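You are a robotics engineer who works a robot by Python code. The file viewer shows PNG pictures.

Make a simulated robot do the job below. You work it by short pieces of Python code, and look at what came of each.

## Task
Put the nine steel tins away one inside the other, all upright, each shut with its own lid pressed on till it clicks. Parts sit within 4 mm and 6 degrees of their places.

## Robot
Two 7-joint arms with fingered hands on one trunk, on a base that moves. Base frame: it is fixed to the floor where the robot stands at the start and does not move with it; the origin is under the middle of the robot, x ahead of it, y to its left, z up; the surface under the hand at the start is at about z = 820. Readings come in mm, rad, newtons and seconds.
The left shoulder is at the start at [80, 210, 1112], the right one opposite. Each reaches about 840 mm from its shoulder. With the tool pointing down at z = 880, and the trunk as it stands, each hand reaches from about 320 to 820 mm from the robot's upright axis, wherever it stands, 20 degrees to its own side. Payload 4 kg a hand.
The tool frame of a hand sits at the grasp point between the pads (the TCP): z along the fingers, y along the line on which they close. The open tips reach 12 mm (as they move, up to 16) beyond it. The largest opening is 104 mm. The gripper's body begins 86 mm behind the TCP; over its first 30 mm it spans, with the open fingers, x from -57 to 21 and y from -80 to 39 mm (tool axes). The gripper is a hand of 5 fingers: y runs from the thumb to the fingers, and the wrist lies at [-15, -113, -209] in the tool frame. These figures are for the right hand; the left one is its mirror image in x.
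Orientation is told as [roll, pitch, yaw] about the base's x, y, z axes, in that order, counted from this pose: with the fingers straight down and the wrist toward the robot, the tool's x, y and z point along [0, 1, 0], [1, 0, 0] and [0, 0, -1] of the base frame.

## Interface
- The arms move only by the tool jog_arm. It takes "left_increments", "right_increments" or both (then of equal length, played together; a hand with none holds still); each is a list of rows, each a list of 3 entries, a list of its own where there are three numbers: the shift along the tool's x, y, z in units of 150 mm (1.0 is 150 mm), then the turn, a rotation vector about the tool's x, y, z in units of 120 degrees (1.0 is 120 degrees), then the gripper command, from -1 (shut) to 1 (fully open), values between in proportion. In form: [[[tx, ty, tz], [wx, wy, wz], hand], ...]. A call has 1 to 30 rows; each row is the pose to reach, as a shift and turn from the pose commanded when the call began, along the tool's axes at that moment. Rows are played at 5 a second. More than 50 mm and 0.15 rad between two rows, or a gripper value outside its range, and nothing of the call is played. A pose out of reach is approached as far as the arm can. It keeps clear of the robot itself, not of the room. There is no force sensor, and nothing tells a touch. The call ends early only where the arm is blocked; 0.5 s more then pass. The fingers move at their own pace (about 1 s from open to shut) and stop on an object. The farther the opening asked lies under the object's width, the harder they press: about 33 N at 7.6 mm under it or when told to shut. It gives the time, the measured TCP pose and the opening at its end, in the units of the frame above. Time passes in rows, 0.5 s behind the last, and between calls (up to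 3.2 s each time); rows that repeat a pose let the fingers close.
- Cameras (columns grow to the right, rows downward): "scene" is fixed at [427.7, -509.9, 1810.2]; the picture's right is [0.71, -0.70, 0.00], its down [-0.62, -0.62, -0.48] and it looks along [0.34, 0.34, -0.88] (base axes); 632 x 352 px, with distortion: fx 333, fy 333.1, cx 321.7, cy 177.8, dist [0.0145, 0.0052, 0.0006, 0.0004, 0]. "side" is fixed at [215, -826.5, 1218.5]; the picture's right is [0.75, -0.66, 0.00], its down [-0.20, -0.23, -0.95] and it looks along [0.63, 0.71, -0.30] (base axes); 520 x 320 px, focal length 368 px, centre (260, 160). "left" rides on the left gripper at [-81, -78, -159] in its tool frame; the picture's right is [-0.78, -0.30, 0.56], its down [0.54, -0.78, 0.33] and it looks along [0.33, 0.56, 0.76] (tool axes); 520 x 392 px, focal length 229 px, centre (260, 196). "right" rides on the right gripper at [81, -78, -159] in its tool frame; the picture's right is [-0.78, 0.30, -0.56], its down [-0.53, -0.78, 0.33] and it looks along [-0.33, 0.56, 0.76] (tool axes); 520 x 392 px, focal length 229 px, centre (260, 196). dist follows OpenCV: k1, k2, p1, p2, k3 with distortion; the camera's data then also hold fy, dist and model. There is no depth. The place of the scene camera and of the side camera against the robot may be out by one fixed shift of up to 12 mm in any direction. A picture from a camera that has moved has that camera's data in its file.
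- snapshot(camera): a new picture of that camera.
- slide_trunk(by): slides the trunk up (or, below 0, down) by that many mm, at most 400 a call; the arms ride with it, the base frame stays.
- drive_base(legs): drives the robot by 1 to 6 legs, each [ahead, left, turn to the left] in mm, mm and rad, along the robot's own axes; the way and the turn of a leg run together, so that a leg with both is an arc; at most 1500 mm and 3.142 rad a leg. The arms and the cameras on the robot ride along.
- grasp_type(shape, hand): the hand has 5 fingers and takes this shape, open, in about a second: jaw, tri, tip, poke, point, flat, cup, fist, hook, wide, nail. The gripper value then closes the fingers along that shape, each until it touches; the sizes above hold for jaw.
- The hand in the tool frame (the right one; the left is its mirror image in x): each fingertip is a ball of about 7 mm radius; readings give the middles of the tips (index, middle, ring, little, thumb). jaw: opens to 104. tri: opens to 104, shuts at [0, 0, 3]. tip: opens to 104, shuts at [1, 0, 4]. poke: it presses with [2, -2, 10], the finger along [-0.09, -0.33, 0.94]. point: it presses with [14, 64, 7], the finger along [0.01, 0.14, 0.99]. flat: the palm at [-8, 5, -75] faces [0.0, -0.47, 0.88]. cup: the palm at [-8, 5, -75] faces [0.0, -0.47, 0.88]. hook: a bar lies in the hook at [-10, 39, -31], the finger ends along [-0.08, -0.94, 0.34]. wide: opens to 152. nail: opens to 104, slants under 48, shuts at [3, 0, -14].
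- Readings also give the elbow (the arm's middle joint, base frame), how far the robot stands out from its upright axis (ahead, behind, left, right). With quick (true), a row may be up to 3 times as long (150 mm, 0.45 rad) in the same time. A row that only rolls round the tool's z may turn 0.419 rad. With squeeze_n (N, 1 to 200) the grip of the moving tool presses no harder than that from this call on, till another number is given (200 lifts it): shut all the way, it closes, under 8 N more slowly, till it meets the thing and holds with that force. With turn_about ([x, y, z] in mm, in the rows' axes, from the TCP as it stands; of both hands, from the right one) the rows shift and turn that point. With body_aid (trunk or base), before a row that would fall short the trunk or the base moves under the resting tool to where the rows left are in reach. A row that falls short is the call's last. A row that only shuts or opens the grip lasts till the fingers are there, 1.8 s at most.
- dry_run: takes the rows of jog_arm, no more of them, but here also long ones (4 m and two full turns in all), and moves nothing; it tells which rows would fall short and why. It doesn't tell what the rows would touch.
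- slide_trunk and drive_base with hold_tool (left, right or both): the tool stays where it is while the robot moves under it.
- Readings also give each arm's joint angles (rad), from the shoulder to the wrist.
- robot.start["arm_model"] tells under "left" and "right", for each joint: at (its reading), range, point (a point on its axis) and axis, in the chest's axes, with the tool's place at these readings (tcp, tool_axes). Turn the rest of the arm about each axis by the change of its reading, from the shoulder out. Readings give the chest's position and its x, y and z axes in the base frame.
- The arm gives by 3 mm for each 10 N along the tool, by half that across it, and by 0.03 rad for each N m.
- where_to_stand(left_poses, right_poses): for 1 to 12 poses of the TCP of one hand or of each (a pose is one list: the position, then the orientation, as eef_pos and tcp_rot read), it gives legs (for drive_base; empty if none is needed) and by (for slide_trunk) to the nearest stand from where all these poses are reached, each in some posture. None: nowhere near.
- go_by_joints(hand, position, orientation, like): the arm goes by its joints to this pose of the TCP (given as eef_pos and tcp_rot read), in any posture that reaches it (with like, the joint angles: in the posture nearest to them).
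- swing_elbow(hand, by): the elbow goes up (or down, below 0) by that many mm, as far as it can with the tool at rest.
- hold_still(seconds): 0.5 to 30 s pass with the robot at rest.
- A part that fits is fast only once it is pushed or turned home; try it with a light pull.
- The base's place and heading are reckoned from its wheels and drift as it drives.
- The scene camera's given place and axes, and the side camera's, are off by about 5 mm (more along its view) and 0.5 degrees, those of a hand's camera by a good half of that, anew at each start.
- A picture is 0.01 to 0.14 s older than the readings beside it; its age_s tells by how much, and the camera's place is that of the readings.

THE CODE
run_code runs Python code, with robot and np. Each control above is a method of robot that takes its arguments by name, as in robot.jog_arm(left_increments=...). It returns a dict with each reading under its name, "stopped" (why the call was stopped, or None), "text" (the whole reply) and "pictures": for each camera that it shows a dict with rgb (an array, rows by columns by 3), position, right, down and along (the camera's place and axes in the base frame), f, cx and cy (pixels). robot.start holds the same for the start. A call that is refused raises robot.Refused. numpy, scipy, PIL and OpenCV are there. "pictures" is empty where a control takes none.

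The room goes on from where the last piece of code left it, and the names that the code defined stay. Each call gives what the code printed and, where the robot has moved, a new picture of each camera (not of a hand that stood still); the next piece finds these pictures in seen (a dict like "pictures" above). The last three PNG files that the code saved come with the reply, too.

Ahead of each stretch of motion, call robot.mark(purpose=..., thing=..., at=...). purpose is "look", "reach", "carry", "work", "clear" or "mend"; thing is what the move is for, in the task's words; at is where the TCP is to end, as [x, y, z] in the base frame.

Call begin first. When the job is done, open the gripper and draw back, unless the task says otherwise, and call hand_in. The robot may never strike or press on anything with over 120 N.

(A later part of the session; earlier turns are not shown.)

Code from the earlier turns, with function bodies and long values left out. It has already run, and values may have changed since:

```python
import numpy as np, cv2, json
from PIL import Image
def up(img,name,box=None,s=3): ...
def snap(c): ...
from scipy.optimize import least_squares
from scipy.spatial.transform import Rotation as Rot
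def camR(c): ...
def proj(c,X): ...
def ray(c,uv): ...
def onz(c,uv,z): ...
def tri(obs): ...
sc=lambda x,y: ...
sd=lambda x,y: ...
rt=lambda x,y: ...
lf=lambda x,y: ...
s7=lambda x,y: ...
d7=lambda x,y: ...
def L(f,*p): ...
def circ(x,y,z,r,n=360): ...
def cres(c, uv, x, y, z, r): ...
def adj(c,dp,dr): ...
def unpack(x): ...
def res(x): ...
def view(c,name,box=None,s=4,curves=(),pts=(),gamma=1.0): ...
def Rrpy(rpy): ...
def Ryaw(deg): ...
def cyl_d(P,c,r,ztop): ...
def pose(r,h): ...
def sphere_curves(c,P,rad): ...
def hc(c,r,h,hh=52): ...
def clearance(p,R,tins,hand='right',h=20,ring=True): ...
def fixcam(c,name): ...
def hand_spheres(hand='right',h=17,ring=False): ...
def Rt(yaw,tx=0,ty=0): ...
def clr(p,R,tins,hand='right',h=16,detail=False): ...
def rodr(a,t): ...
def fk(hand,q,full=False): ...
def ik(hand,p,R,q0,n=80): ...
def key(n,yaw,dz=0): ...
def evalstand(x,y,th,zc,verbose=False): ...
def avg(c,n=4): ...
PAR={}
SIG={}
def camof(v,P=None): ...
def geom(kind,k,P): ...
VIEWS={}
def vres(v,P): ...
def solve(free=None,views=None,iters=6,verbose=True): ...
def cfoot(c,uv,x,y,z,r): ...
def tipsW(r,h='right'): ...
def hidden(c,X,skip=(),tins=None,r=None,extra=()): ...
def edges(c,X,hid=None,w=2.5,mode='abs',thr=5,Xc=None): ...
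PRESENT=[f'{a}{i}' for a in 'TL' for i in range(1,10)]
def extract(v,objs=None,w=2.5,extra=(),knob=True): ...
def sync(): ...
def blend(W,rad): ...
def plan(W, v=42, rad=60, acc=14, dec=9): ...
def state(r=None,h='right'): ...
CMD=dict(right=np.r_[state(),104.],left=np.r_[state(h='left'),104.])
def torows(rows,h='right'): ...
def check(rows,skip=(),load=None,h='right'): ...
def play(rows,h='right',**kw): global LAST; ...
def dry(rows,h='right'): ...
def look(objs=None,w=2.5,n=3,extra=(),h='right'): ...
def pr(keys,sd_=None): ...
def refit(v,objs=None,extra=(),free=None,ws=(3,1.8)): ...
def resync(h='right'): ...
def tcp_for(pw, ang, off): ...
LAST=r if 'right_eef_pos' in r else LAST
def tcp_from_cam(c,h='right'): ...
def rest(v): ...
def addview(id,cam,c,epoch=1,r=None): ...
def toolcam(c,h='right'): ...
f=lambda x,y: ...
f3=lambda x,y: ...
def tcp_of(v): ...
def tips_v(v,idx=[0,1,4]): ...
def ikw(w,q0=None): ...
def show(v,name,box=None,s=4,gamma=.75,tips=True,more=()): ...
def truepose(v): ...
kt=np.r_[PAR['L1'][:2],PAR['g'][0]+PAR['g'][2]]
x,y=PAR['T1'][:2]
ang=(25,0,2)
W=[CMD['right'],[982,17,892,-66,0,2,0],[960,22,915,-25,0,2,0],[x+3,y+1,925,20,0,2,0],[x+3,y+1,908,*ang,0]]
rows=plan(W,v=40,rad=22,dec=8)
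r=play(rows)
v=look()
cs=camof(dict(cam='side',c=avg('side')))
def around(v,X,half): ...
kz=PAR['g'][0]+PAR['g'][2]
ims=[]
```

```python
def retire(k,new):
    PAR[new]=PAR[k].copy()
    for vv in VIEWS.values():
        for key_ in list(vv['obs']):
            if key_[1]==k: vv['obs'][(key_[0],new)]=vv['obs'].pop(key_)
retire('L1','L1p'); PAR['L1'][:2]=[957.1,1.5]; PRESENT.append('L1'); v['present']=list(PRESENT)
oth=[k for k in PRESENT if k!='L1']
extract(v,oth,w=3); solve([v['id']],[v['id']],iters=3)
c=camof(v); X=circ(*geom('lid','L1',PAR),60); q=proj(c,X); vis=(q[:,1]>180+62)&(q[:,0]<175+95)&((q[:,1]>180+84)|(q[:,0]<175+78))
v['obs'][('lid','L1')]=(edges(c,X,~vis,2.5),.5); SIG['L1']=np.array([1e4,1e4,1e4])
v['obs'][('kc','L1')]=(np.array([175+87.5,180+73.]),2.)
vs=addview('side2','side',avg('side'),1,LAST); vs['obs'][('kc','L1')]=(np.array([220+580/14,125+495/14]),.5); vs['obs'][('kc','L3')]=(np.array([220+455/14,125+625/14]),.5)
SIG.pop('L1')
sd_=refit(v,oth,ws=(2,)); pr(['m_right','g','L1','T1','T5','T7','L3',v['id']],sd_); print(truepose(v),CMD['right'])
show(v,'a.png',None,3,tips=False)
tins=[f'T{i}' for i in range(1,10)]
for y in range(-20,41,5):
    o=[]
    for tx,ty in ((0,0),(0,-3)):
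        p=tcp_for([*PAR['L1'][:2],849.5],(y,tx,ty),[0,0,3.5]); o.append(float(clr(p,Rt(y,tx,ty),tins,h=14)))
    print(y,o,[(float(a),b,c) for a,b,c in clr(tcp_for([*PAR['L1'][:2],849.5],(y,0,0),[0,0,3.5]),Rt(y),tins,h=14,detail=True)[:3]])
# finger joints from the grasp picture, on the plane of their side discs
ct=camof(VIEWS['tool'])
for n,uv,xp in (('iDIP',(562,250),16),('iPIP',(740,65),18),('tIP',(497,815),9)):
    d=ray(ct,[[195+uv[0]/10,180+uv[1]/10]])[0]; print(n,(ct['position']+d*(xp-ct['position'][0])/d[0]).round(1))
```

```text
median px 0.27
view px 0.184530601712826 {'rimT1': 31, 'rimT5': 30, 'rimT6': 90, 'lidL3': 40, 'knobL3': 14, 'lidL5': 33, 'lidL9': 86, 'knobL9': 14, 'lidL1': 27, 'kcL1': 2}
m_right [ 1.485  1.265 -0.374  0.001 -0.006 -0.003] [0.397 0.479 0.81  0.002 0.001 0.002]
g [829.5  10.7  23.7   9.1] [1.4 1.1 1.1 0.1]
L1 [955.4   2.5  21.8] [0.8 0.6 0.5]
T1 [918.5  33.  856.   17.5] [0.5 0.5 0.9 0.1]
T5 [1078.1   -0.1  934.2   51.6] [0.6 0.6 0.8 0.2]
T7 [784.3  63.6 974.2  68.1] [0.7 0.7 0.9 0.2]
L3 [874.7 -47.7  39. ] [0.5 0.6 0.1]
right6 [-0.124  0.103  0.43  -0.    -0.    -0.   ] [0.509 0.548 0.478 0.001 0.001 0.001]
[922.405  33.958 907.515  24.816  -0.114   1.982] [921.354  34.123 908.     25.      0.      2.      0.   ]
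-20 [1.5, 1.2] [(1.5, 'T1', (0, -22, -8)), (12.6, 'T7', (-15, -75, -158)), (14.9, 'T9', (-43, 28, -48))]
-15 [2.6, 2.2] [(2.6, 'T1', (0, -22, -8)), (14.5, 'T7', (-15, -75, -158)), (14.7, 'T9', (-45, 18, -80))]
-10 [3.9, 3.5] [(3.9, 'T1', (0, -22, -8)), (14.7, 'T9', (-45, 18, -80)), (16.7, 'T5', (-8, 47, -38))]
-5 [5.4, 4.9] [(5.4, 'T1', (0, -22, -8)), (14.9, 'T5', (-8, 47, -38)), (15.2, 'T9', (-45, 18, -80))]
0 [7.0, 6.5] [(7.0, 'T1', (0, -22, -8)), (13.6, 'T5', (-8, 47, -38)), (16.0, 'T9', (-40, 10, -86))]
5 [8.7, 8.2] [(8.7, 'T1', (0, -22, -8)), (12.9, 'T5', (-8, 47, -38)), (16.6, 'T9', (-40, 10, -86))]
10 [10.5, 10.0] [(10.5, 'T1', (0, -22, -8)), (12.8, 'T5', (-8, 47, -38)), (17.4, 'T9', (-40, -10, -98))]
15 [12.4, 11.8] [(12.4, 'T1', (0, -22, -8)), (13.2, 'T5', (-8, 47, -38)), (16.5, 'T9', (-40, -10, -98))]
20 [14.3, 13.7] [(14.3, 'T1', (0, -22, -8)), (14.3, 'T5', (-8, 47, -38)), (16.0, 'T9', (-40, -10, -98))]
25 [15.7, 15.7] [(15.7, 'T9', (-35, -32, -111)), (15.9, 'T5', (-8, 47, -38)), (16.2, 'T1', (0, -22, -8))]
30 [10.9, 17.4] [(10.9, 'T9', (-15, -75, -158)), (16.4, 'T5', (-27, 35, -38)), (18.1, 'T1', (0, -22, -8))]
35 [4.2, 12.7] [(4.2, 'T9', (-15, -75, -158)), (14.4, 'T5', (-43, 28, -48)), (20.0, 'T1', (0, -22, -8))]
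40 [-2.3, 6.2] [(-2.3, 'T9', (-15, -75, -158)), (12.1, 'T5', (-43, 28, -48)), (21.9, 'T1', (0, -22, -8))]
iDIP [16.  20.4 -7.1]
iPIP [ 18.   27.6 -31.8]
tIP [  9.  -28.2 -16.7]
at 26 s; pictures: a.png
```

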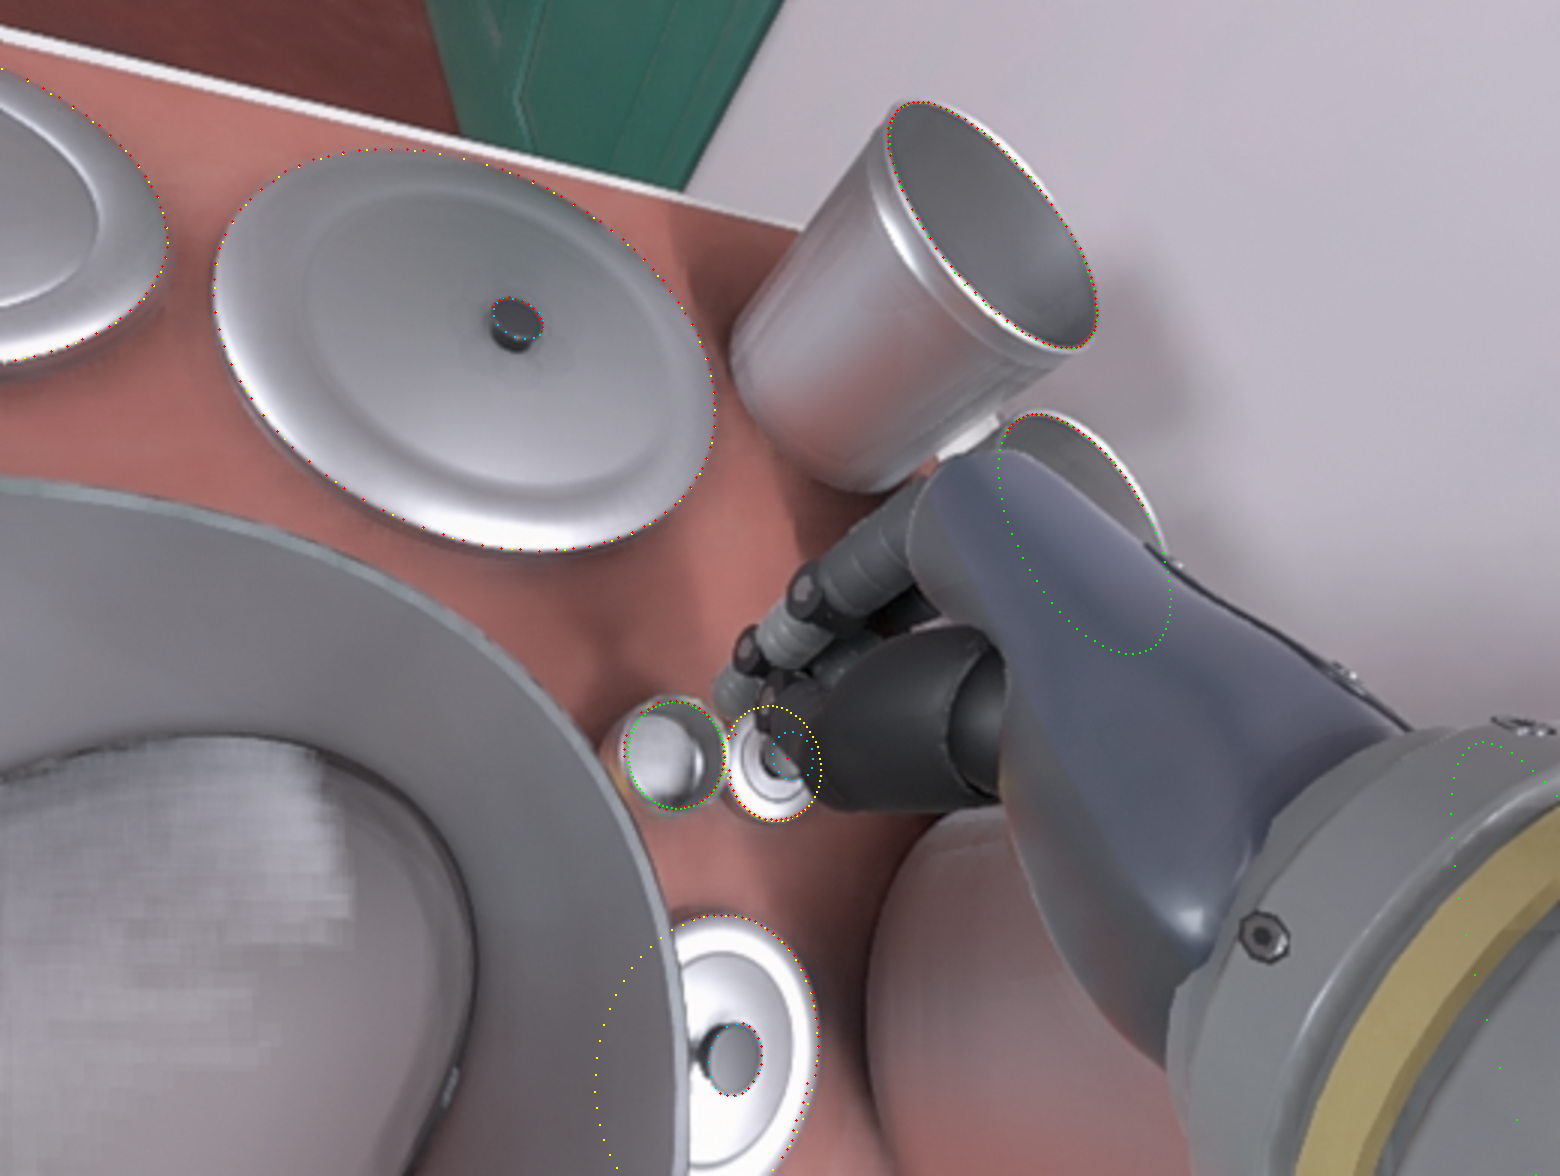

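```python
robot.mark(purpose='mend',thing='lid of the smallest tin',at=[956,3,853])
CMD['right'][:3]=[922.2,34.1,907.6]
ang=(24,0,0); kt=np.r_[PAR['L1'][:2],PAR['g'][0]+PAR['g'][2]]
p=tcp_for(kt,ang,[0,0,12.5])
rows=plan([CMD['right'],[*p[:2],893,*ang,26],[*p,*ang,26]],v=25,rad=22,dec=6); rows[:,6]=26; print(check(rows))
r=play(rows); print(r['right_fingertips'])
def register(v,objs=None,extra=(),ws=(4,2.5,1.8)):
    for w in ws: extract(v,objs,w=w,extra=extra); solve([v['id']],[v['id']],iters=3,verbose=False)
def knob_tool(v,k):
    p_,R_=tcp_of(v); return R_.T@(np.r_[PAR[k][:2],PAR['g'][0]+PAR['g'][2]]-p_)
v=look(); register(v); sd_=refit(v,ws=(2,)); pr(['L1','T1','g']); print('true',truepose(v).round(1),'knob',knob_tool(v,'L1'))
show(v,'a.png',(175,180,305,300),10)
```

```text
6 rows; hand clearance (np.float64(15.9), 'T5', (-8, 46, -38)) at row 4
t 27.6 cmd [955.4   2.5 865.6  24.    0.    0.   26. ] 
  meas-cmd [-0.62  1.45 -1.15  0.06 -0.06  0.11] w 27.9 elbow [608.1, -229.4, 1097.3] chest z 1305.0
[[7.9, 20.0, 3.5], [-9.1, 19.7, 4.2], [-25.4, -6.6, -56.2], [-35.8, -8.4, -61.8], [0.5, -20.9, 3.0]]
view px 0.19339657048781372 {'rimT1': 62, 'rimT5': 63, 'rimT6': 54, 'lidL3': 53, 'knobL3': 14, 'lidL9': 55, 'knobL9': 14, 'lidL1': 29, 'knobL1': 11}
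L1 [955.4   2.9  22.3] 
T1 [918.5  33.1 856.   17.6] 
g [829.6  10.8  23.4   9.1] 
true [954.8   2.2 865.2  24.   -0.1   0. ] knob [ 0.404  0.784 12.184]
at 28 s; pictures: scene, right, side, a.png
```

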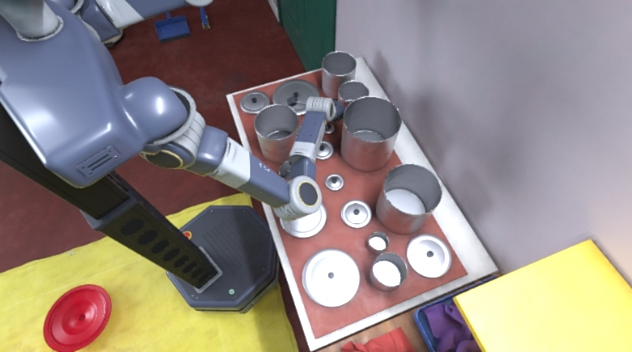

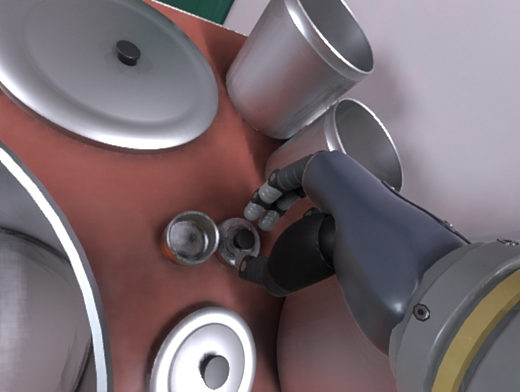

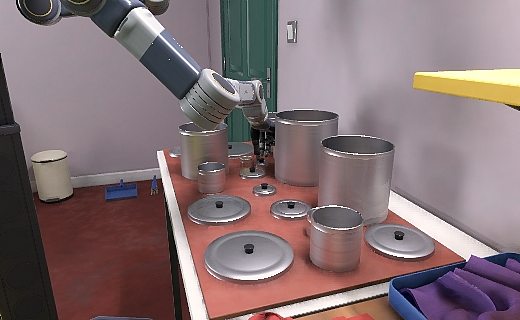

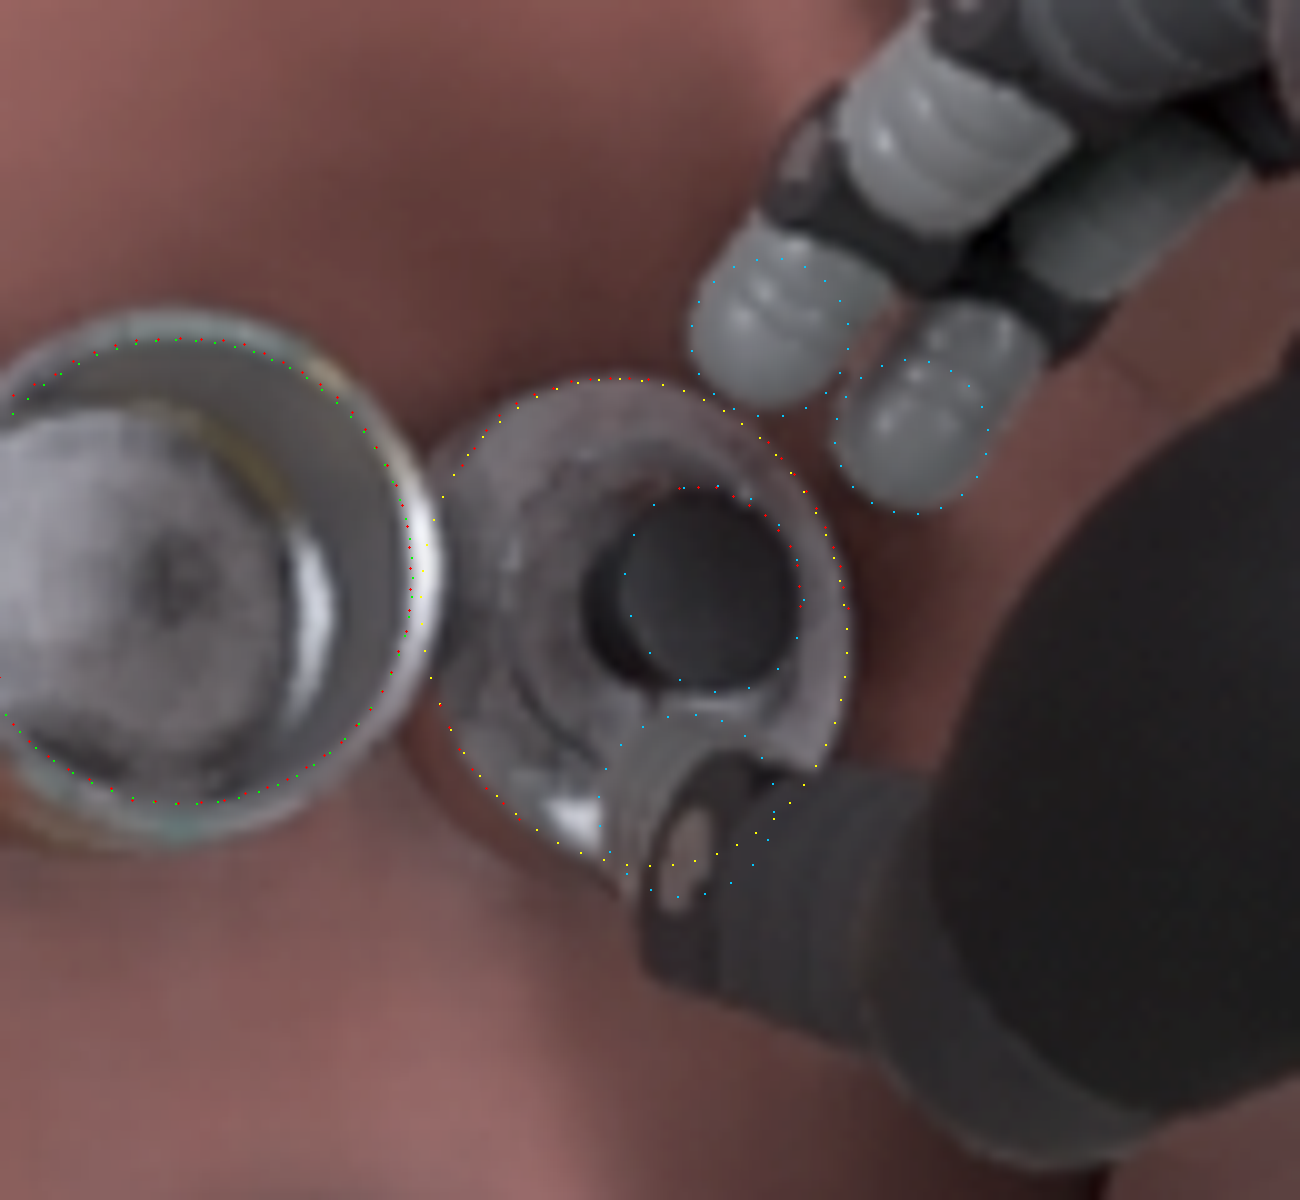

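```python
robot.mark(purpose='reach',thing='lid of the smallest tin',at=[955,3,852.5])
CMD['right'][:3]=truepose(v)[:3]
kt=np.r_[PAR['L1'][:2],PAR['g'][0]+PAR['g'][2]]
p=tcp_for(kt,ang,[-0.2,0.2,-0.5]); print(p)
rows=plan([CMD['right'],[*p[:2],p[2]+6,*ang,26],[*p,*ang,26]],v=10,rad=4,dec=4,acc=8)
rows=np.r_[rows,rows[-1:],[[*p,*ang,10]]]
r=play(rows); print(r['right_fingertips'])
PRESENT.remove('L1'); v=look(); register(v,extra=[(kt,26)]); print('true',truepose(v).round(1),'knob',knob_tool(v,'L1'))
show(v,'a.png',(195,180,315,300),10,more=[(circ(*geom('lid','L1',PAR),60),2),(circ(*geom('knob','L1',PAR),16),3)])
```

```text
[955.103   2.993 852.543]
t 29.1 cmd [955.1   3.  852.5  24.    0.    0.   10. ] 
  meas-cmd [ 1.8   0.91  0.16 -0.05 -0.34  0.11] w 20.5 elbow [612.1, -229.3, 1096.2] chest z 1305.8
[[8.5, 15.9, 4.8], [-9.3, 12.1, 4.4], [-25.4, -6.6, -56.2], [-35.8, -8.4, -61.8], [-0.8, -21.4, 3.2]]
true [955.8   3.1 854.1  24.   -0.2   0.1] knob [-0.007 -0.507  1.019]
at 29 s; pictures: scene, right, side, a.png
```

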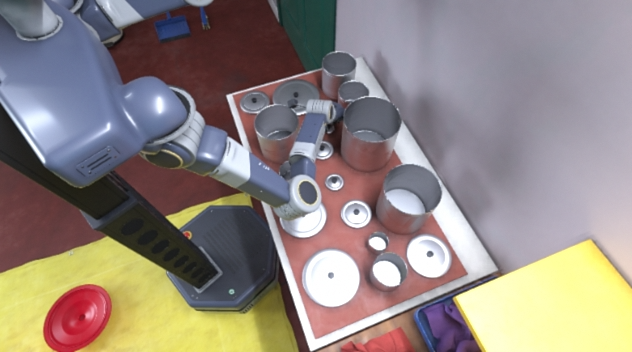

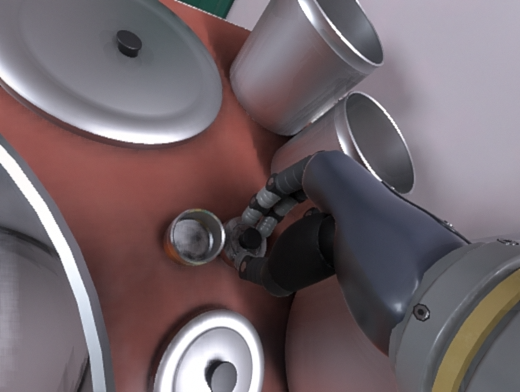

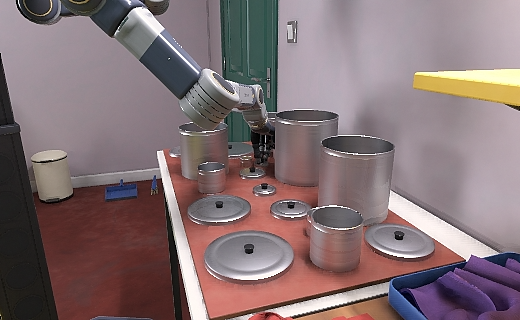

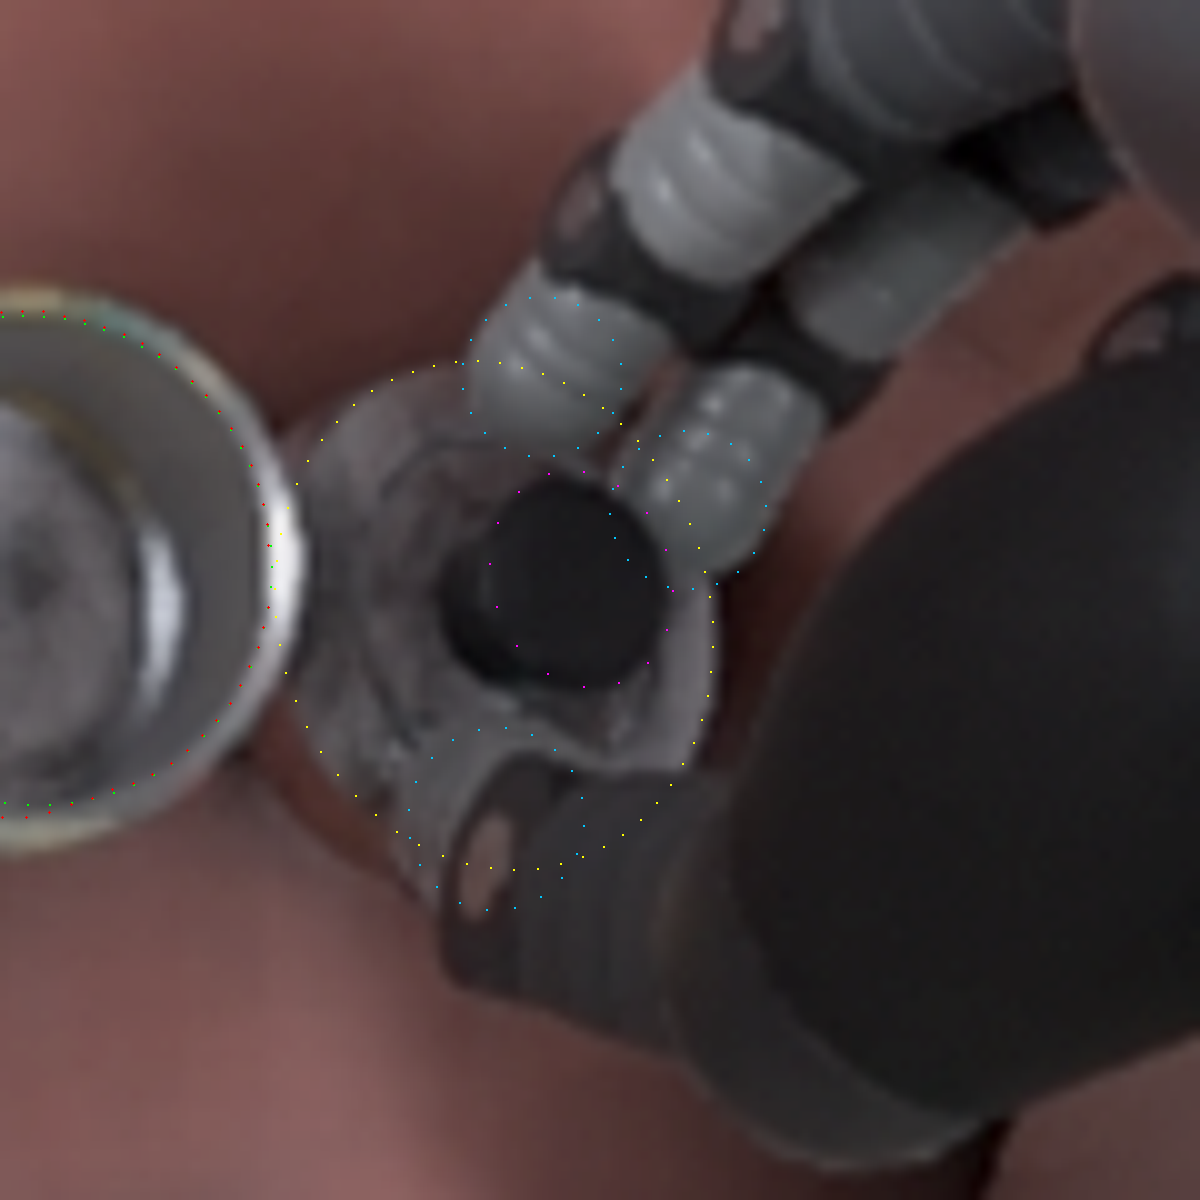

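```python
w=CMD['right'].copy(); w[2]+=2.0
r=play(np.array([w,w,w])); print(r['right_fingertips'])
v=look(); register(v,extra=[(kt,26)]); print('true',truepose(v).round(1),'knob',knob_tool(v,'L1'))
show(v,'a.png',(195,180,315,300),10,more=[(circ(*geom('lid','L1',PAR),60),2),(circ(*geom('knob','L1',PAR),16),3)])
```

```text
t 30.2 cmd [955.1   3.  854.5  24.    0.    0.   10. ] 
  meas-cmd [ 1.6   1.11 -1.44 -0.05 -0.23  0.11] w 12.6 elbow [611.9, -229.5, 1096.7] chest z 1305.8
[[8.9, 10.9, 3.4], [-8.7, 9.4, 3.1], [-24.7, -5.9, -61.9], [-35.1, -7.4, -66.2], [0.1, -15.1, 1.4]]
true [955.6   3.3 854.4  24.   -0.1   0.1] knob [-0.26  -0.349  1.353]
at 30 s; pictures: scene, right, side, a.png
```

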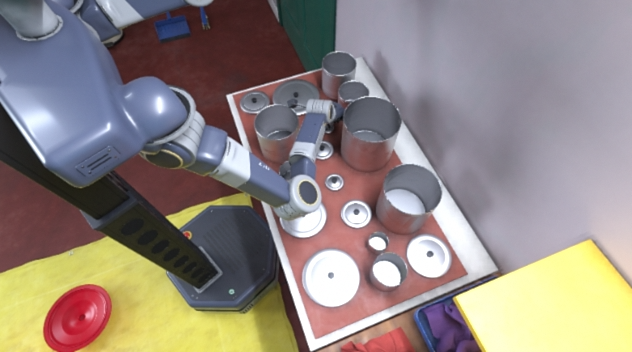

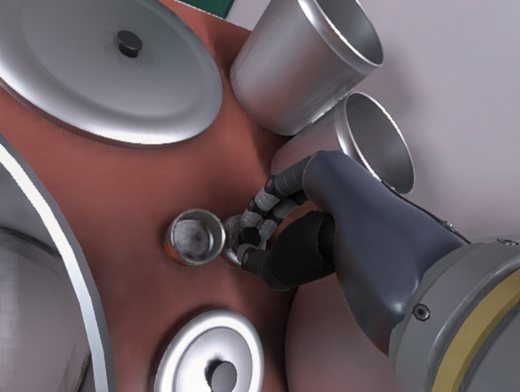

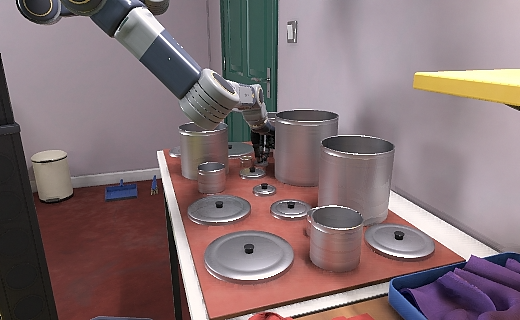

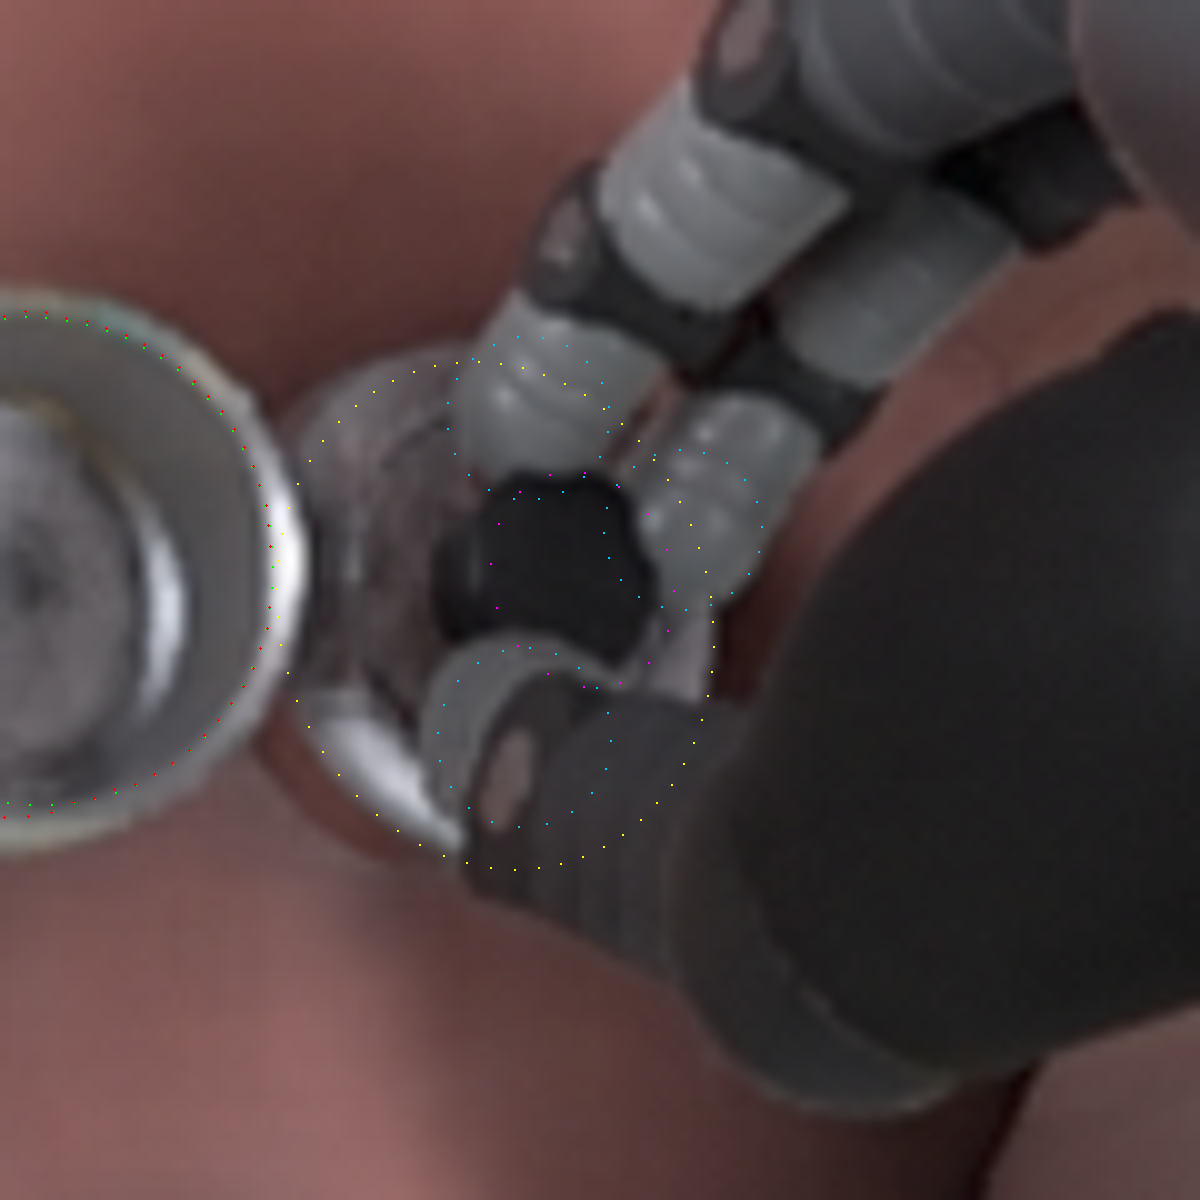

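```python
robot.mark(purpose='carry',thing='lid of the smallest tin',at=[955,3,864])
w=CMD['right'].copy()
rows=np.array([w+[0,0,dz,0,0,0,0] for dz in (-2,-4,-4,-2,2,7,10)])
r=play(rows); print(r['right_fingertips'])
v=look(); register(v,extra=[(kt+[0,0,10],26)]); print('true',truepose(v).round(1))
view(camof(v),'a.png',(195,180,315,300),10,gamma=.65)
cs=camof(dict(cam='side',c=avg('side'))); view(cs,'b.png',(235,135,290,180),18,gamma=.7)
```

```text
t 32.1 cmd [955.1   3.  864.5  24.    0.    0.   10. ] 
  meas-cmd [ 2.1  -0.89 -1.74  0.01 -0.17  0.06] w 12.6 elbow [613.3, -229.4, 1097.8] chest z 1305.8
[[7.8, 11.6, 2.7], [-8.0, 8.9, 2.6], [-25.4, -5.0, -65.5], [-36.7, -6.1, -69.3], [0.1, -15.1, 1.4]]
true [955.6   2.  864.   24.   -0.2   0. ]
at 32 s; pictures: scene, right, side, a.png, b.png
```

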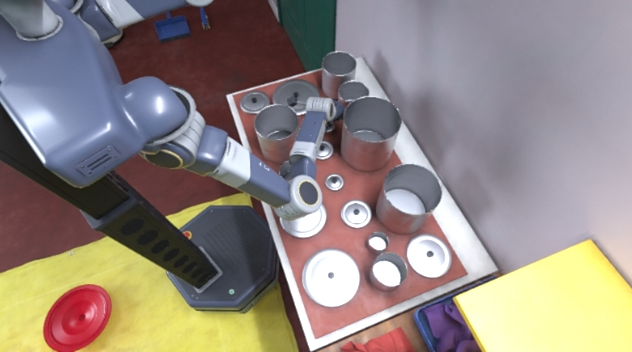

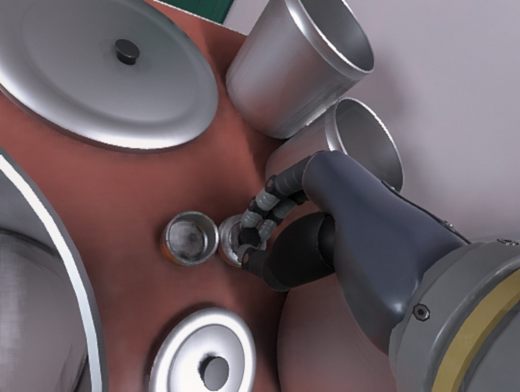

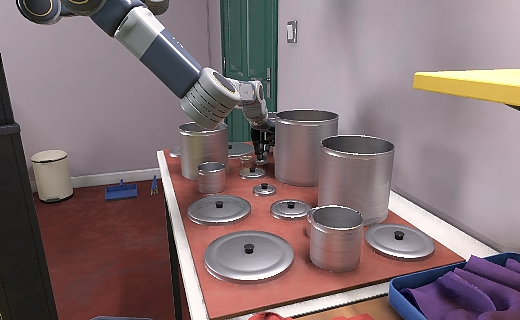

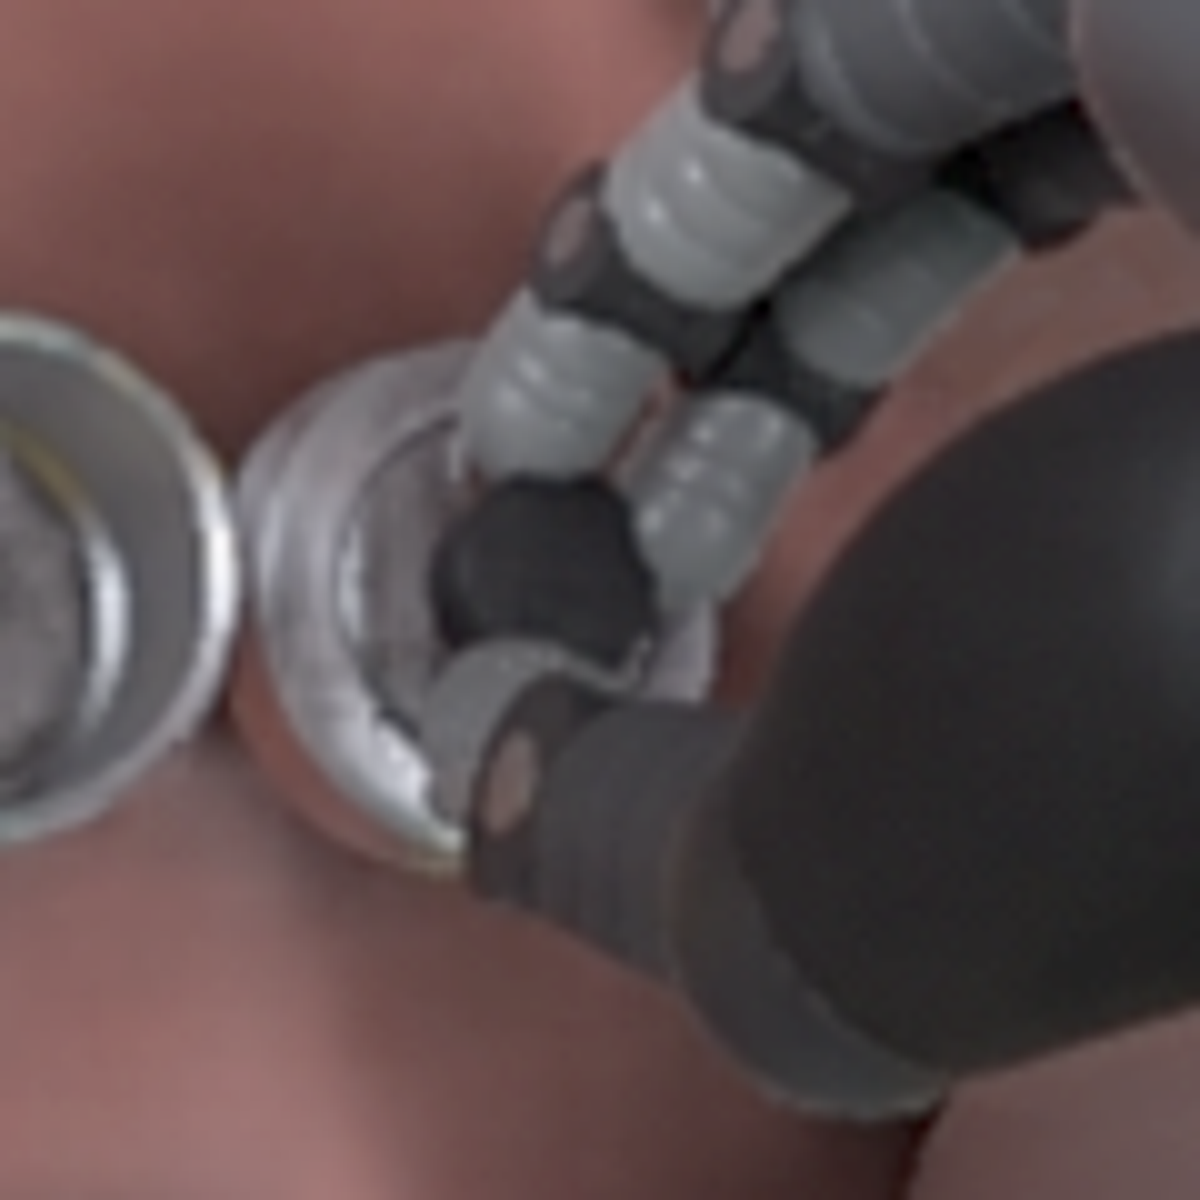

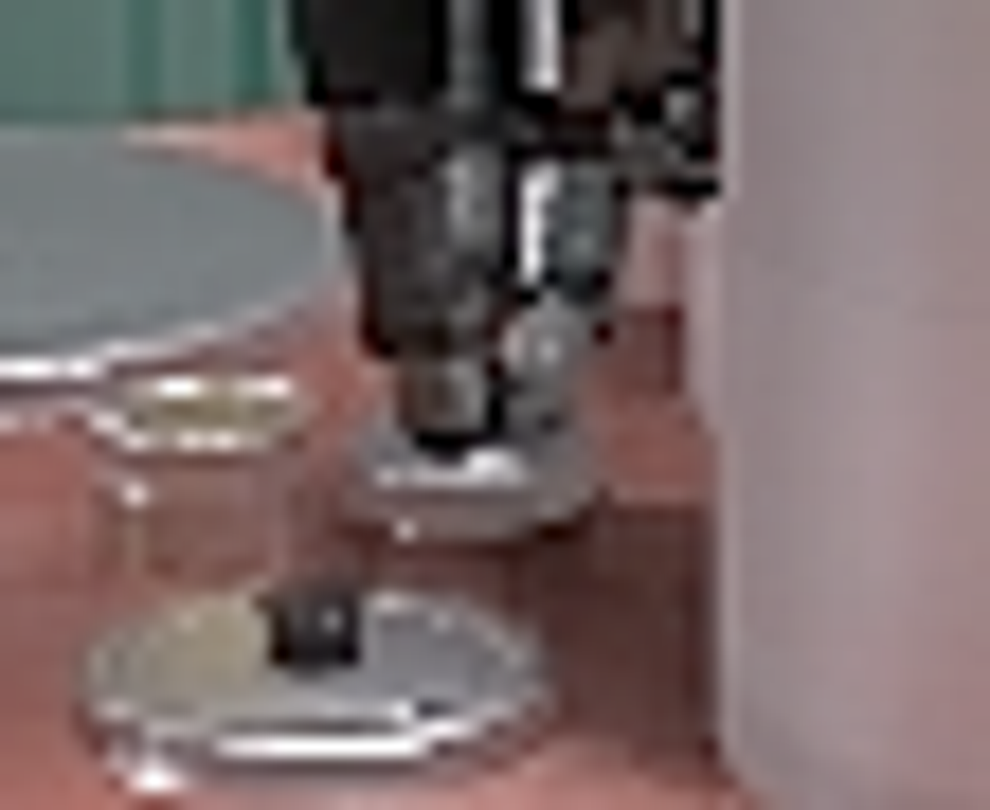

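```python
def lidcirc(q,dz,r,n=72):
    # q: knob-top x,y,z in tool frame, tilt about x,y (deg); circle dz below the knob top
    R=Rot.from_rotvec(np.radians([q[3],q[4],0])).as_matrix(); return q[:3]+circ(0,0,dz,r,n)@R.T
def tool_hidden(ct,X,r):
    t=np.array(r['right_fingertips']); h=(t[0,1]-t[4,1])/2-7
    s=hand_spheres('right',max(h,6)); s=s[np.linalg.norm(s[:,:3]-ct['position'],axis=1)>s[:,3]+12]
    return hidden(ct,X,tins=[],extra=[(a[:3],a[3]+1.5) for a in s]+[(np.array([0,-26,-45.]),20),(np.array([0,-24,-65.]),24)])
def inhand(v,k,q0=(0,1,1.3,0,0),name='a.png',sig=(3,3,.7,3,3),box=None,s=None,ws=(3,2,1.5),maskf=None,mode='abs'):
    ct=camof(dict(cam='right',c=toolcam(v['c']))); g=PAR['g']; R=PAR[k][2]; q=np.array(q0,float); dz=g[2]-g[1]
    for w in ws:
        obs=[]
        X=lidcirc(q,dz,R,int(np.clip(R*2.5,72,160))); hid=tool_hidden(ct,X,v['r'])
        if maskf: hid|=maskf(proj(ct,X))
        obs.append((edges(ct,X,hid,w,mode),dz,R,.5))
        def res(q):
            o=[(q-q0)/np.array(sig)]
            for uv,d,rr,sg in obs:
                pp=proj(ct,lidcirc(q,d,rr,720)); j=((uv[:,None]-pp[None])**2).sum(2).argmin(1); t=pp[(j+1)%720]-pp[j-1]; t/=np.linalg.norm(t,axis=1)[:,None]
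                e=uv-pp[j]; o.append((e[:,0]*t[:,1]-e[:,1]*t[:,0])/sg*min(1,np.sqrt(20/len(uv))))
            return np.concatenate(o)
        so=least_squares(res,q,loss='soft_l1',f_scale=.7,diff_step=None,x_scale=1); q=so.x
    cen=lidcirc(q,dz,0,1)[0]; sdv=np.sqrt(np.diag(np.linalg.inv(so.jac.T@so.jac)))
    print('in hand',q.round(2),'+-',sdv.round(1),'edge centre',cen.round(2),'n',len(obs[0][0]))
    if box is None:
        pp=proj(ct,lidcirc(q,dz,R+14)); box=np.r_[pp.min(0),pp.max(0)].astype(int).clip(0)
    s=s or int(1200/max(box[2]-box[0],box[3]-box[1]))
    im=view(ct,None,box,s,[(lidcirc(q,dz,R),2),(lidcirc(q,0,g[3],24),1),(lidcirc(q,g[2],R),3)],gamma=.7)
    for a in (obs[0][0]-box[:2])*s-.5: cv2.circle(im,(int(round(a[0])),int(round(a[1]))),2,(255,0,0),-1)
    Image.fromarray(im).save(name); return q
PAR['L1'][2]=22.4
q=inhand(v,'L1',sig=(3,3,1,4,4))
```

```text
in hand [  3.61   1.72   1.58  -1.9  -13.44] +- [1.1 0.6 1.1 3.4 5.2] edge centre [ 0.68  2.14 13.87] n 34
at 32 s; pictures: a.png
```

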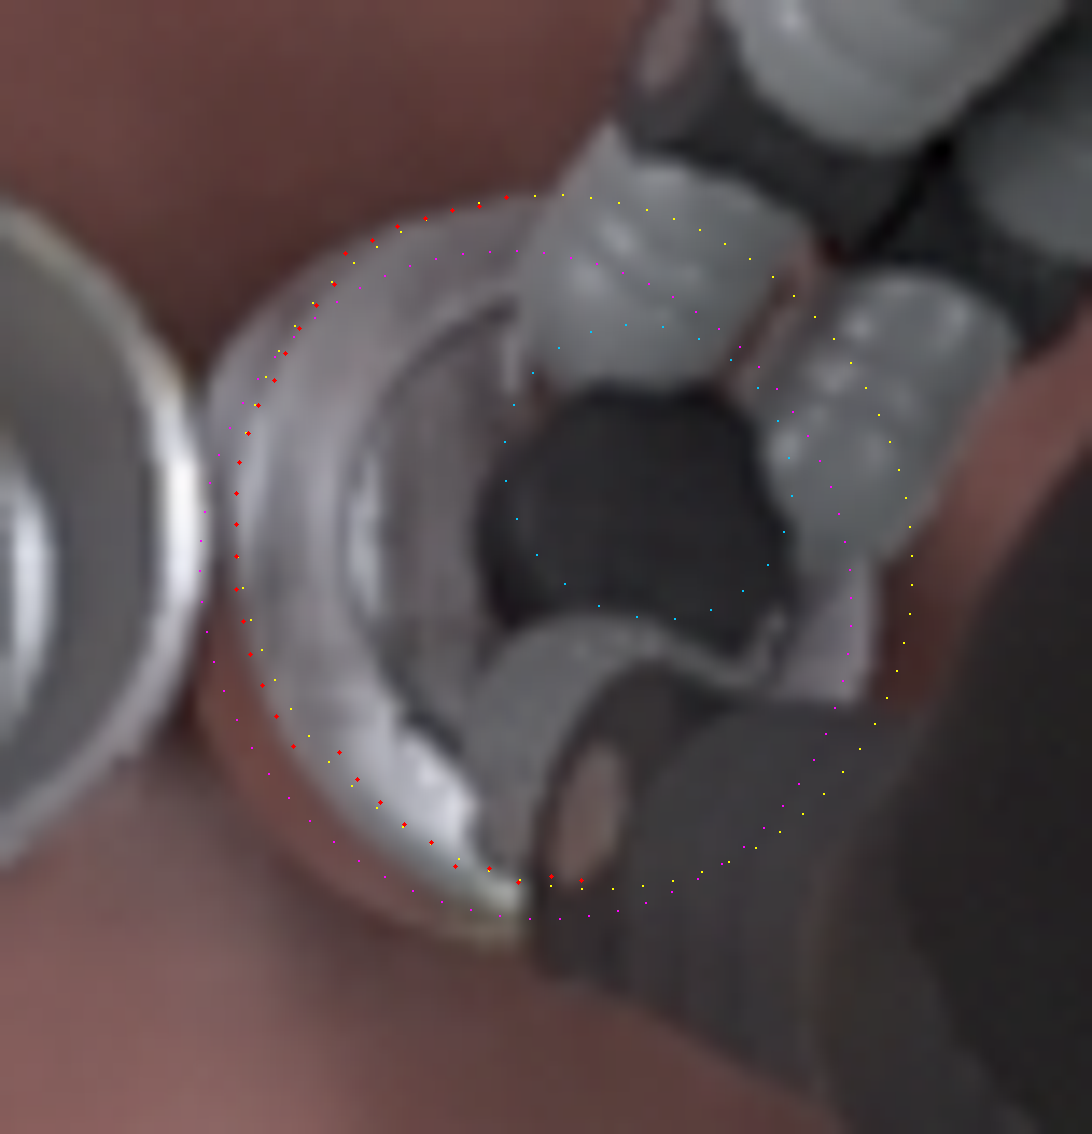

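```python
def fitq(ct,obs,q0,sig):
    q0=np.array(q0,float)
    def res(q):
        o=[(q-q0)/np.array(sig)]
        for uv,d,rr,sg in obs:
            pp=proj(ct,lidcirc(q,d,rr,720)); j=((uv[:,None]-pp[None])**2).sum(2).argmin(1); t=pp[(j+1)%720]-pp[j-1]; t/=np.linalg.norm(t,axis=1)[:,None]
            e=uv-pp[j]; o.append((e[:,0]*t[:,1]-e[:,1]*t[:,0])/sg*min(1,np.sqrt(20/len(uv))))
        return np.concatenate(o)
    so=least_squares(res,q0+1e-3,loss='soft_l1',f_scale=1); return so.x,np.sqrt(np.diag(np.linalg.inv(so.jac.T@so.jac)))
ct=camof(dict(cam='right',c=toolcam(v['c']))); f=lambda x,y:np.array([195+x/10,180+y/10]); g=PAR['g']; dz=g[2]-g[1]
obs=[(L(f,(460,340),(370,365),(295,440),(258,560),(290,710),(370,810),(450,852),(716,640),(705,695)),dz,22.4,.5),
     (L(f,(232,700),(290,800),(380,860),(450,878)),g[2],22.4,.7),(L(f,(657,610),(635,665),(470,560)),0.3,9.1,.7),(L(f,(432,570),(445,630),(450,525)),10.5,7.3,.6)]
q,s_=fitq(ct,obs,(0,1,1.3,0,0),(3,3,1,4,4)); print(q.round(2),s_.round(2),lidcirc(q,dz,0,1),lidcirc(q,g[2],0,1))
view(ct,'a.png',(205,200,285,280),14,[(lidcirc(q,dz,22.4),2),(lidcirc(q,0,9.1,30),1),(lidcirc(q,g[2],22.4),3),(lidcirc(q,10.5,7.3,30),0)],gamma=.65)
```

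```text
[ 2.26 -0.63 -0.14 -1.61 -2.5 ] [0.56 0.58 1.28 1.85 1.31] [[ 1.711 -0.274 12.487]] [[ 1.241  0.03  23.273]]
at 32 s; pictures: a.png
```

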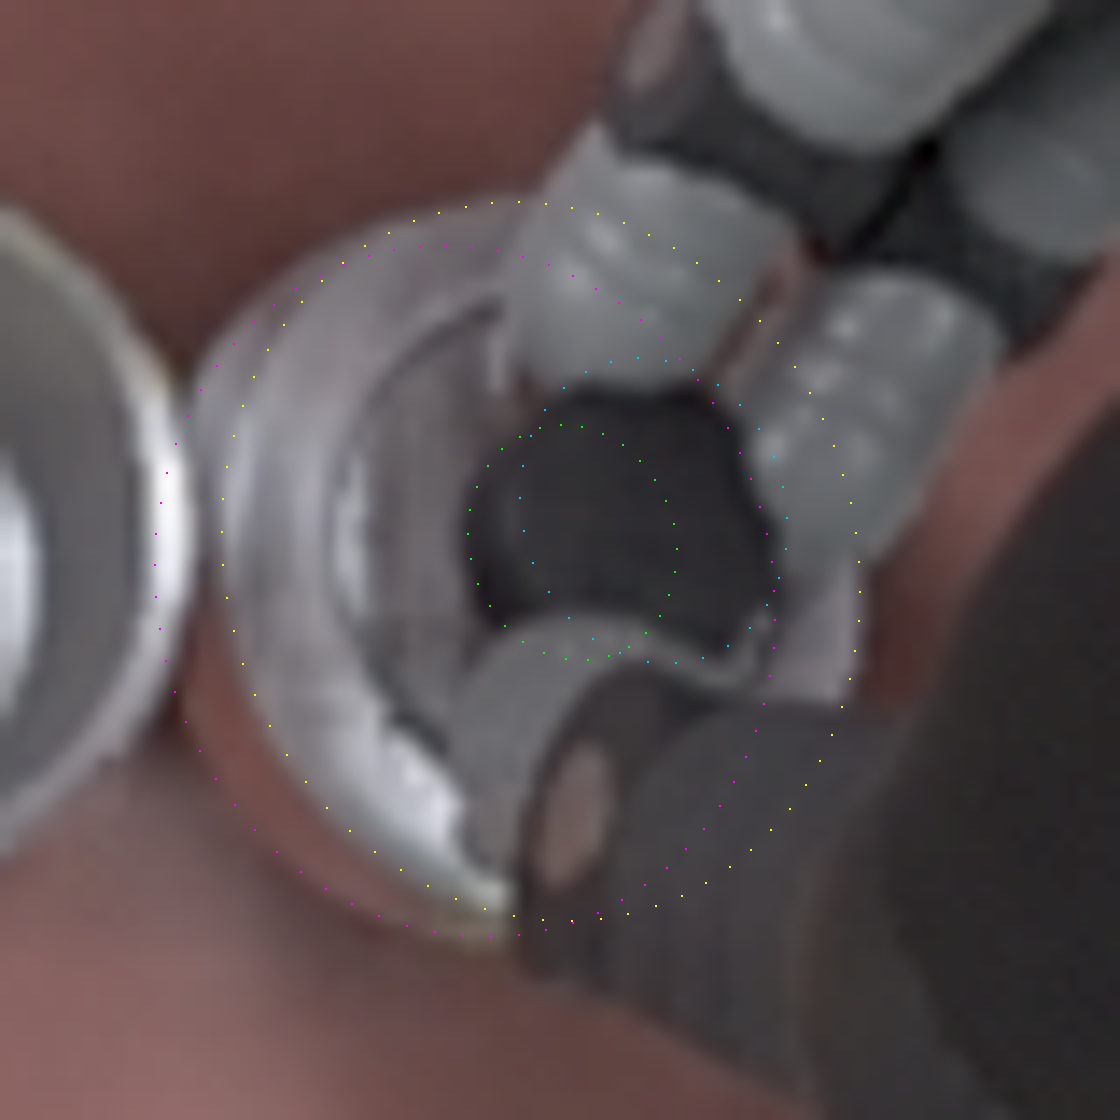

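```python
robot.mark(purpose='carry',thing='lid of the smallest tin',at=[918,32,869])
CMD['right'][:3]=.5*CMD['right'][:3]+.5*truepose(v)[:3]
off=np.array([.8,.4,24.]); ang=(27,0,0)
p=tcp_for(PAR['T1'][:3]+[0,0,5],ang,off)
c0=CMD['right']
rows=plan([c0,[c0[0],c0[1],898,*c0[3:]],[*p[:2],898,*ang,10],[*p,*ang,10]],v=22,rad=13,dec=5,acc=8); print(check(rows,skip=['T1'])); print(rows[:,:3].round(1))
r=play(rows); print(r['right_fingertips'])
def heldsph(w,R):
    return [(np.array(w[:3])-[0,0,16],R+5)]
v=look(); register(v,[k for k in PRESENT if k!='T1'],extra=heldsph(CMD['right'],22)); tpv=truepose(v); print('true',tpv.round(1),'rim in tool',Rt(*tpv[3:]).T@(PAR['T1'][:3]-tpv[:3]))
p_,R_=tcp_of(v); t=PAR['T1']
show(v,'a.png',(200,200,290,290),13,tips=False,more=[(lidcirc(q,dz,22.4)@R_.T+p_,2),(lidcirc(q,g[2],22.4)@R_.T+p_,3),(circ(t[0],t[1],g[0],t[3]+2,50),1)])
cs=camof(dict(cam='side',c=avg('side'))); view(cs,'b.png',(222,130,277,175),18,gamma=.7)
```

```text
8 rows; hand clearance (np.float64(15.9), 'T9', (-40, -10, -98)) at row 0
[[955.3   2.5 868.1]
 [955.3   2.5 878.5]
 [952.9   4.5 894.6]
 [938.9  15.7 898. ]
 [927.4  25.  897.9]
 [920.1  30.9 893.7]
 [918.6  32.1 887.5]
 [918.5  32.2 885. ]]
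t 34.2 cmd [918.5  32.2 885.   27.    0.    0.   10. ] 
  meas-cmd [ 0.56  0.82 -0.03 -0.07 -0.06 -0.06] w 10.4 elbow [602.5, -234.2, 1095.8] chest z 1303.8
[[8.9, 11.1, 3.8], [-9.0, 9.2, 4.1], [-25.5, -3.8, -65.6], [-36.7, -6.1, -69.3], [-0.7, -16.9, 3.3]]
true [918.8  32.8 885.5  26.9  -0.1  -0.2] rim in tool [ 0.469 -0.1   29.473]
at 34 s; pictures: scene, right, side, a.png, b.png
```

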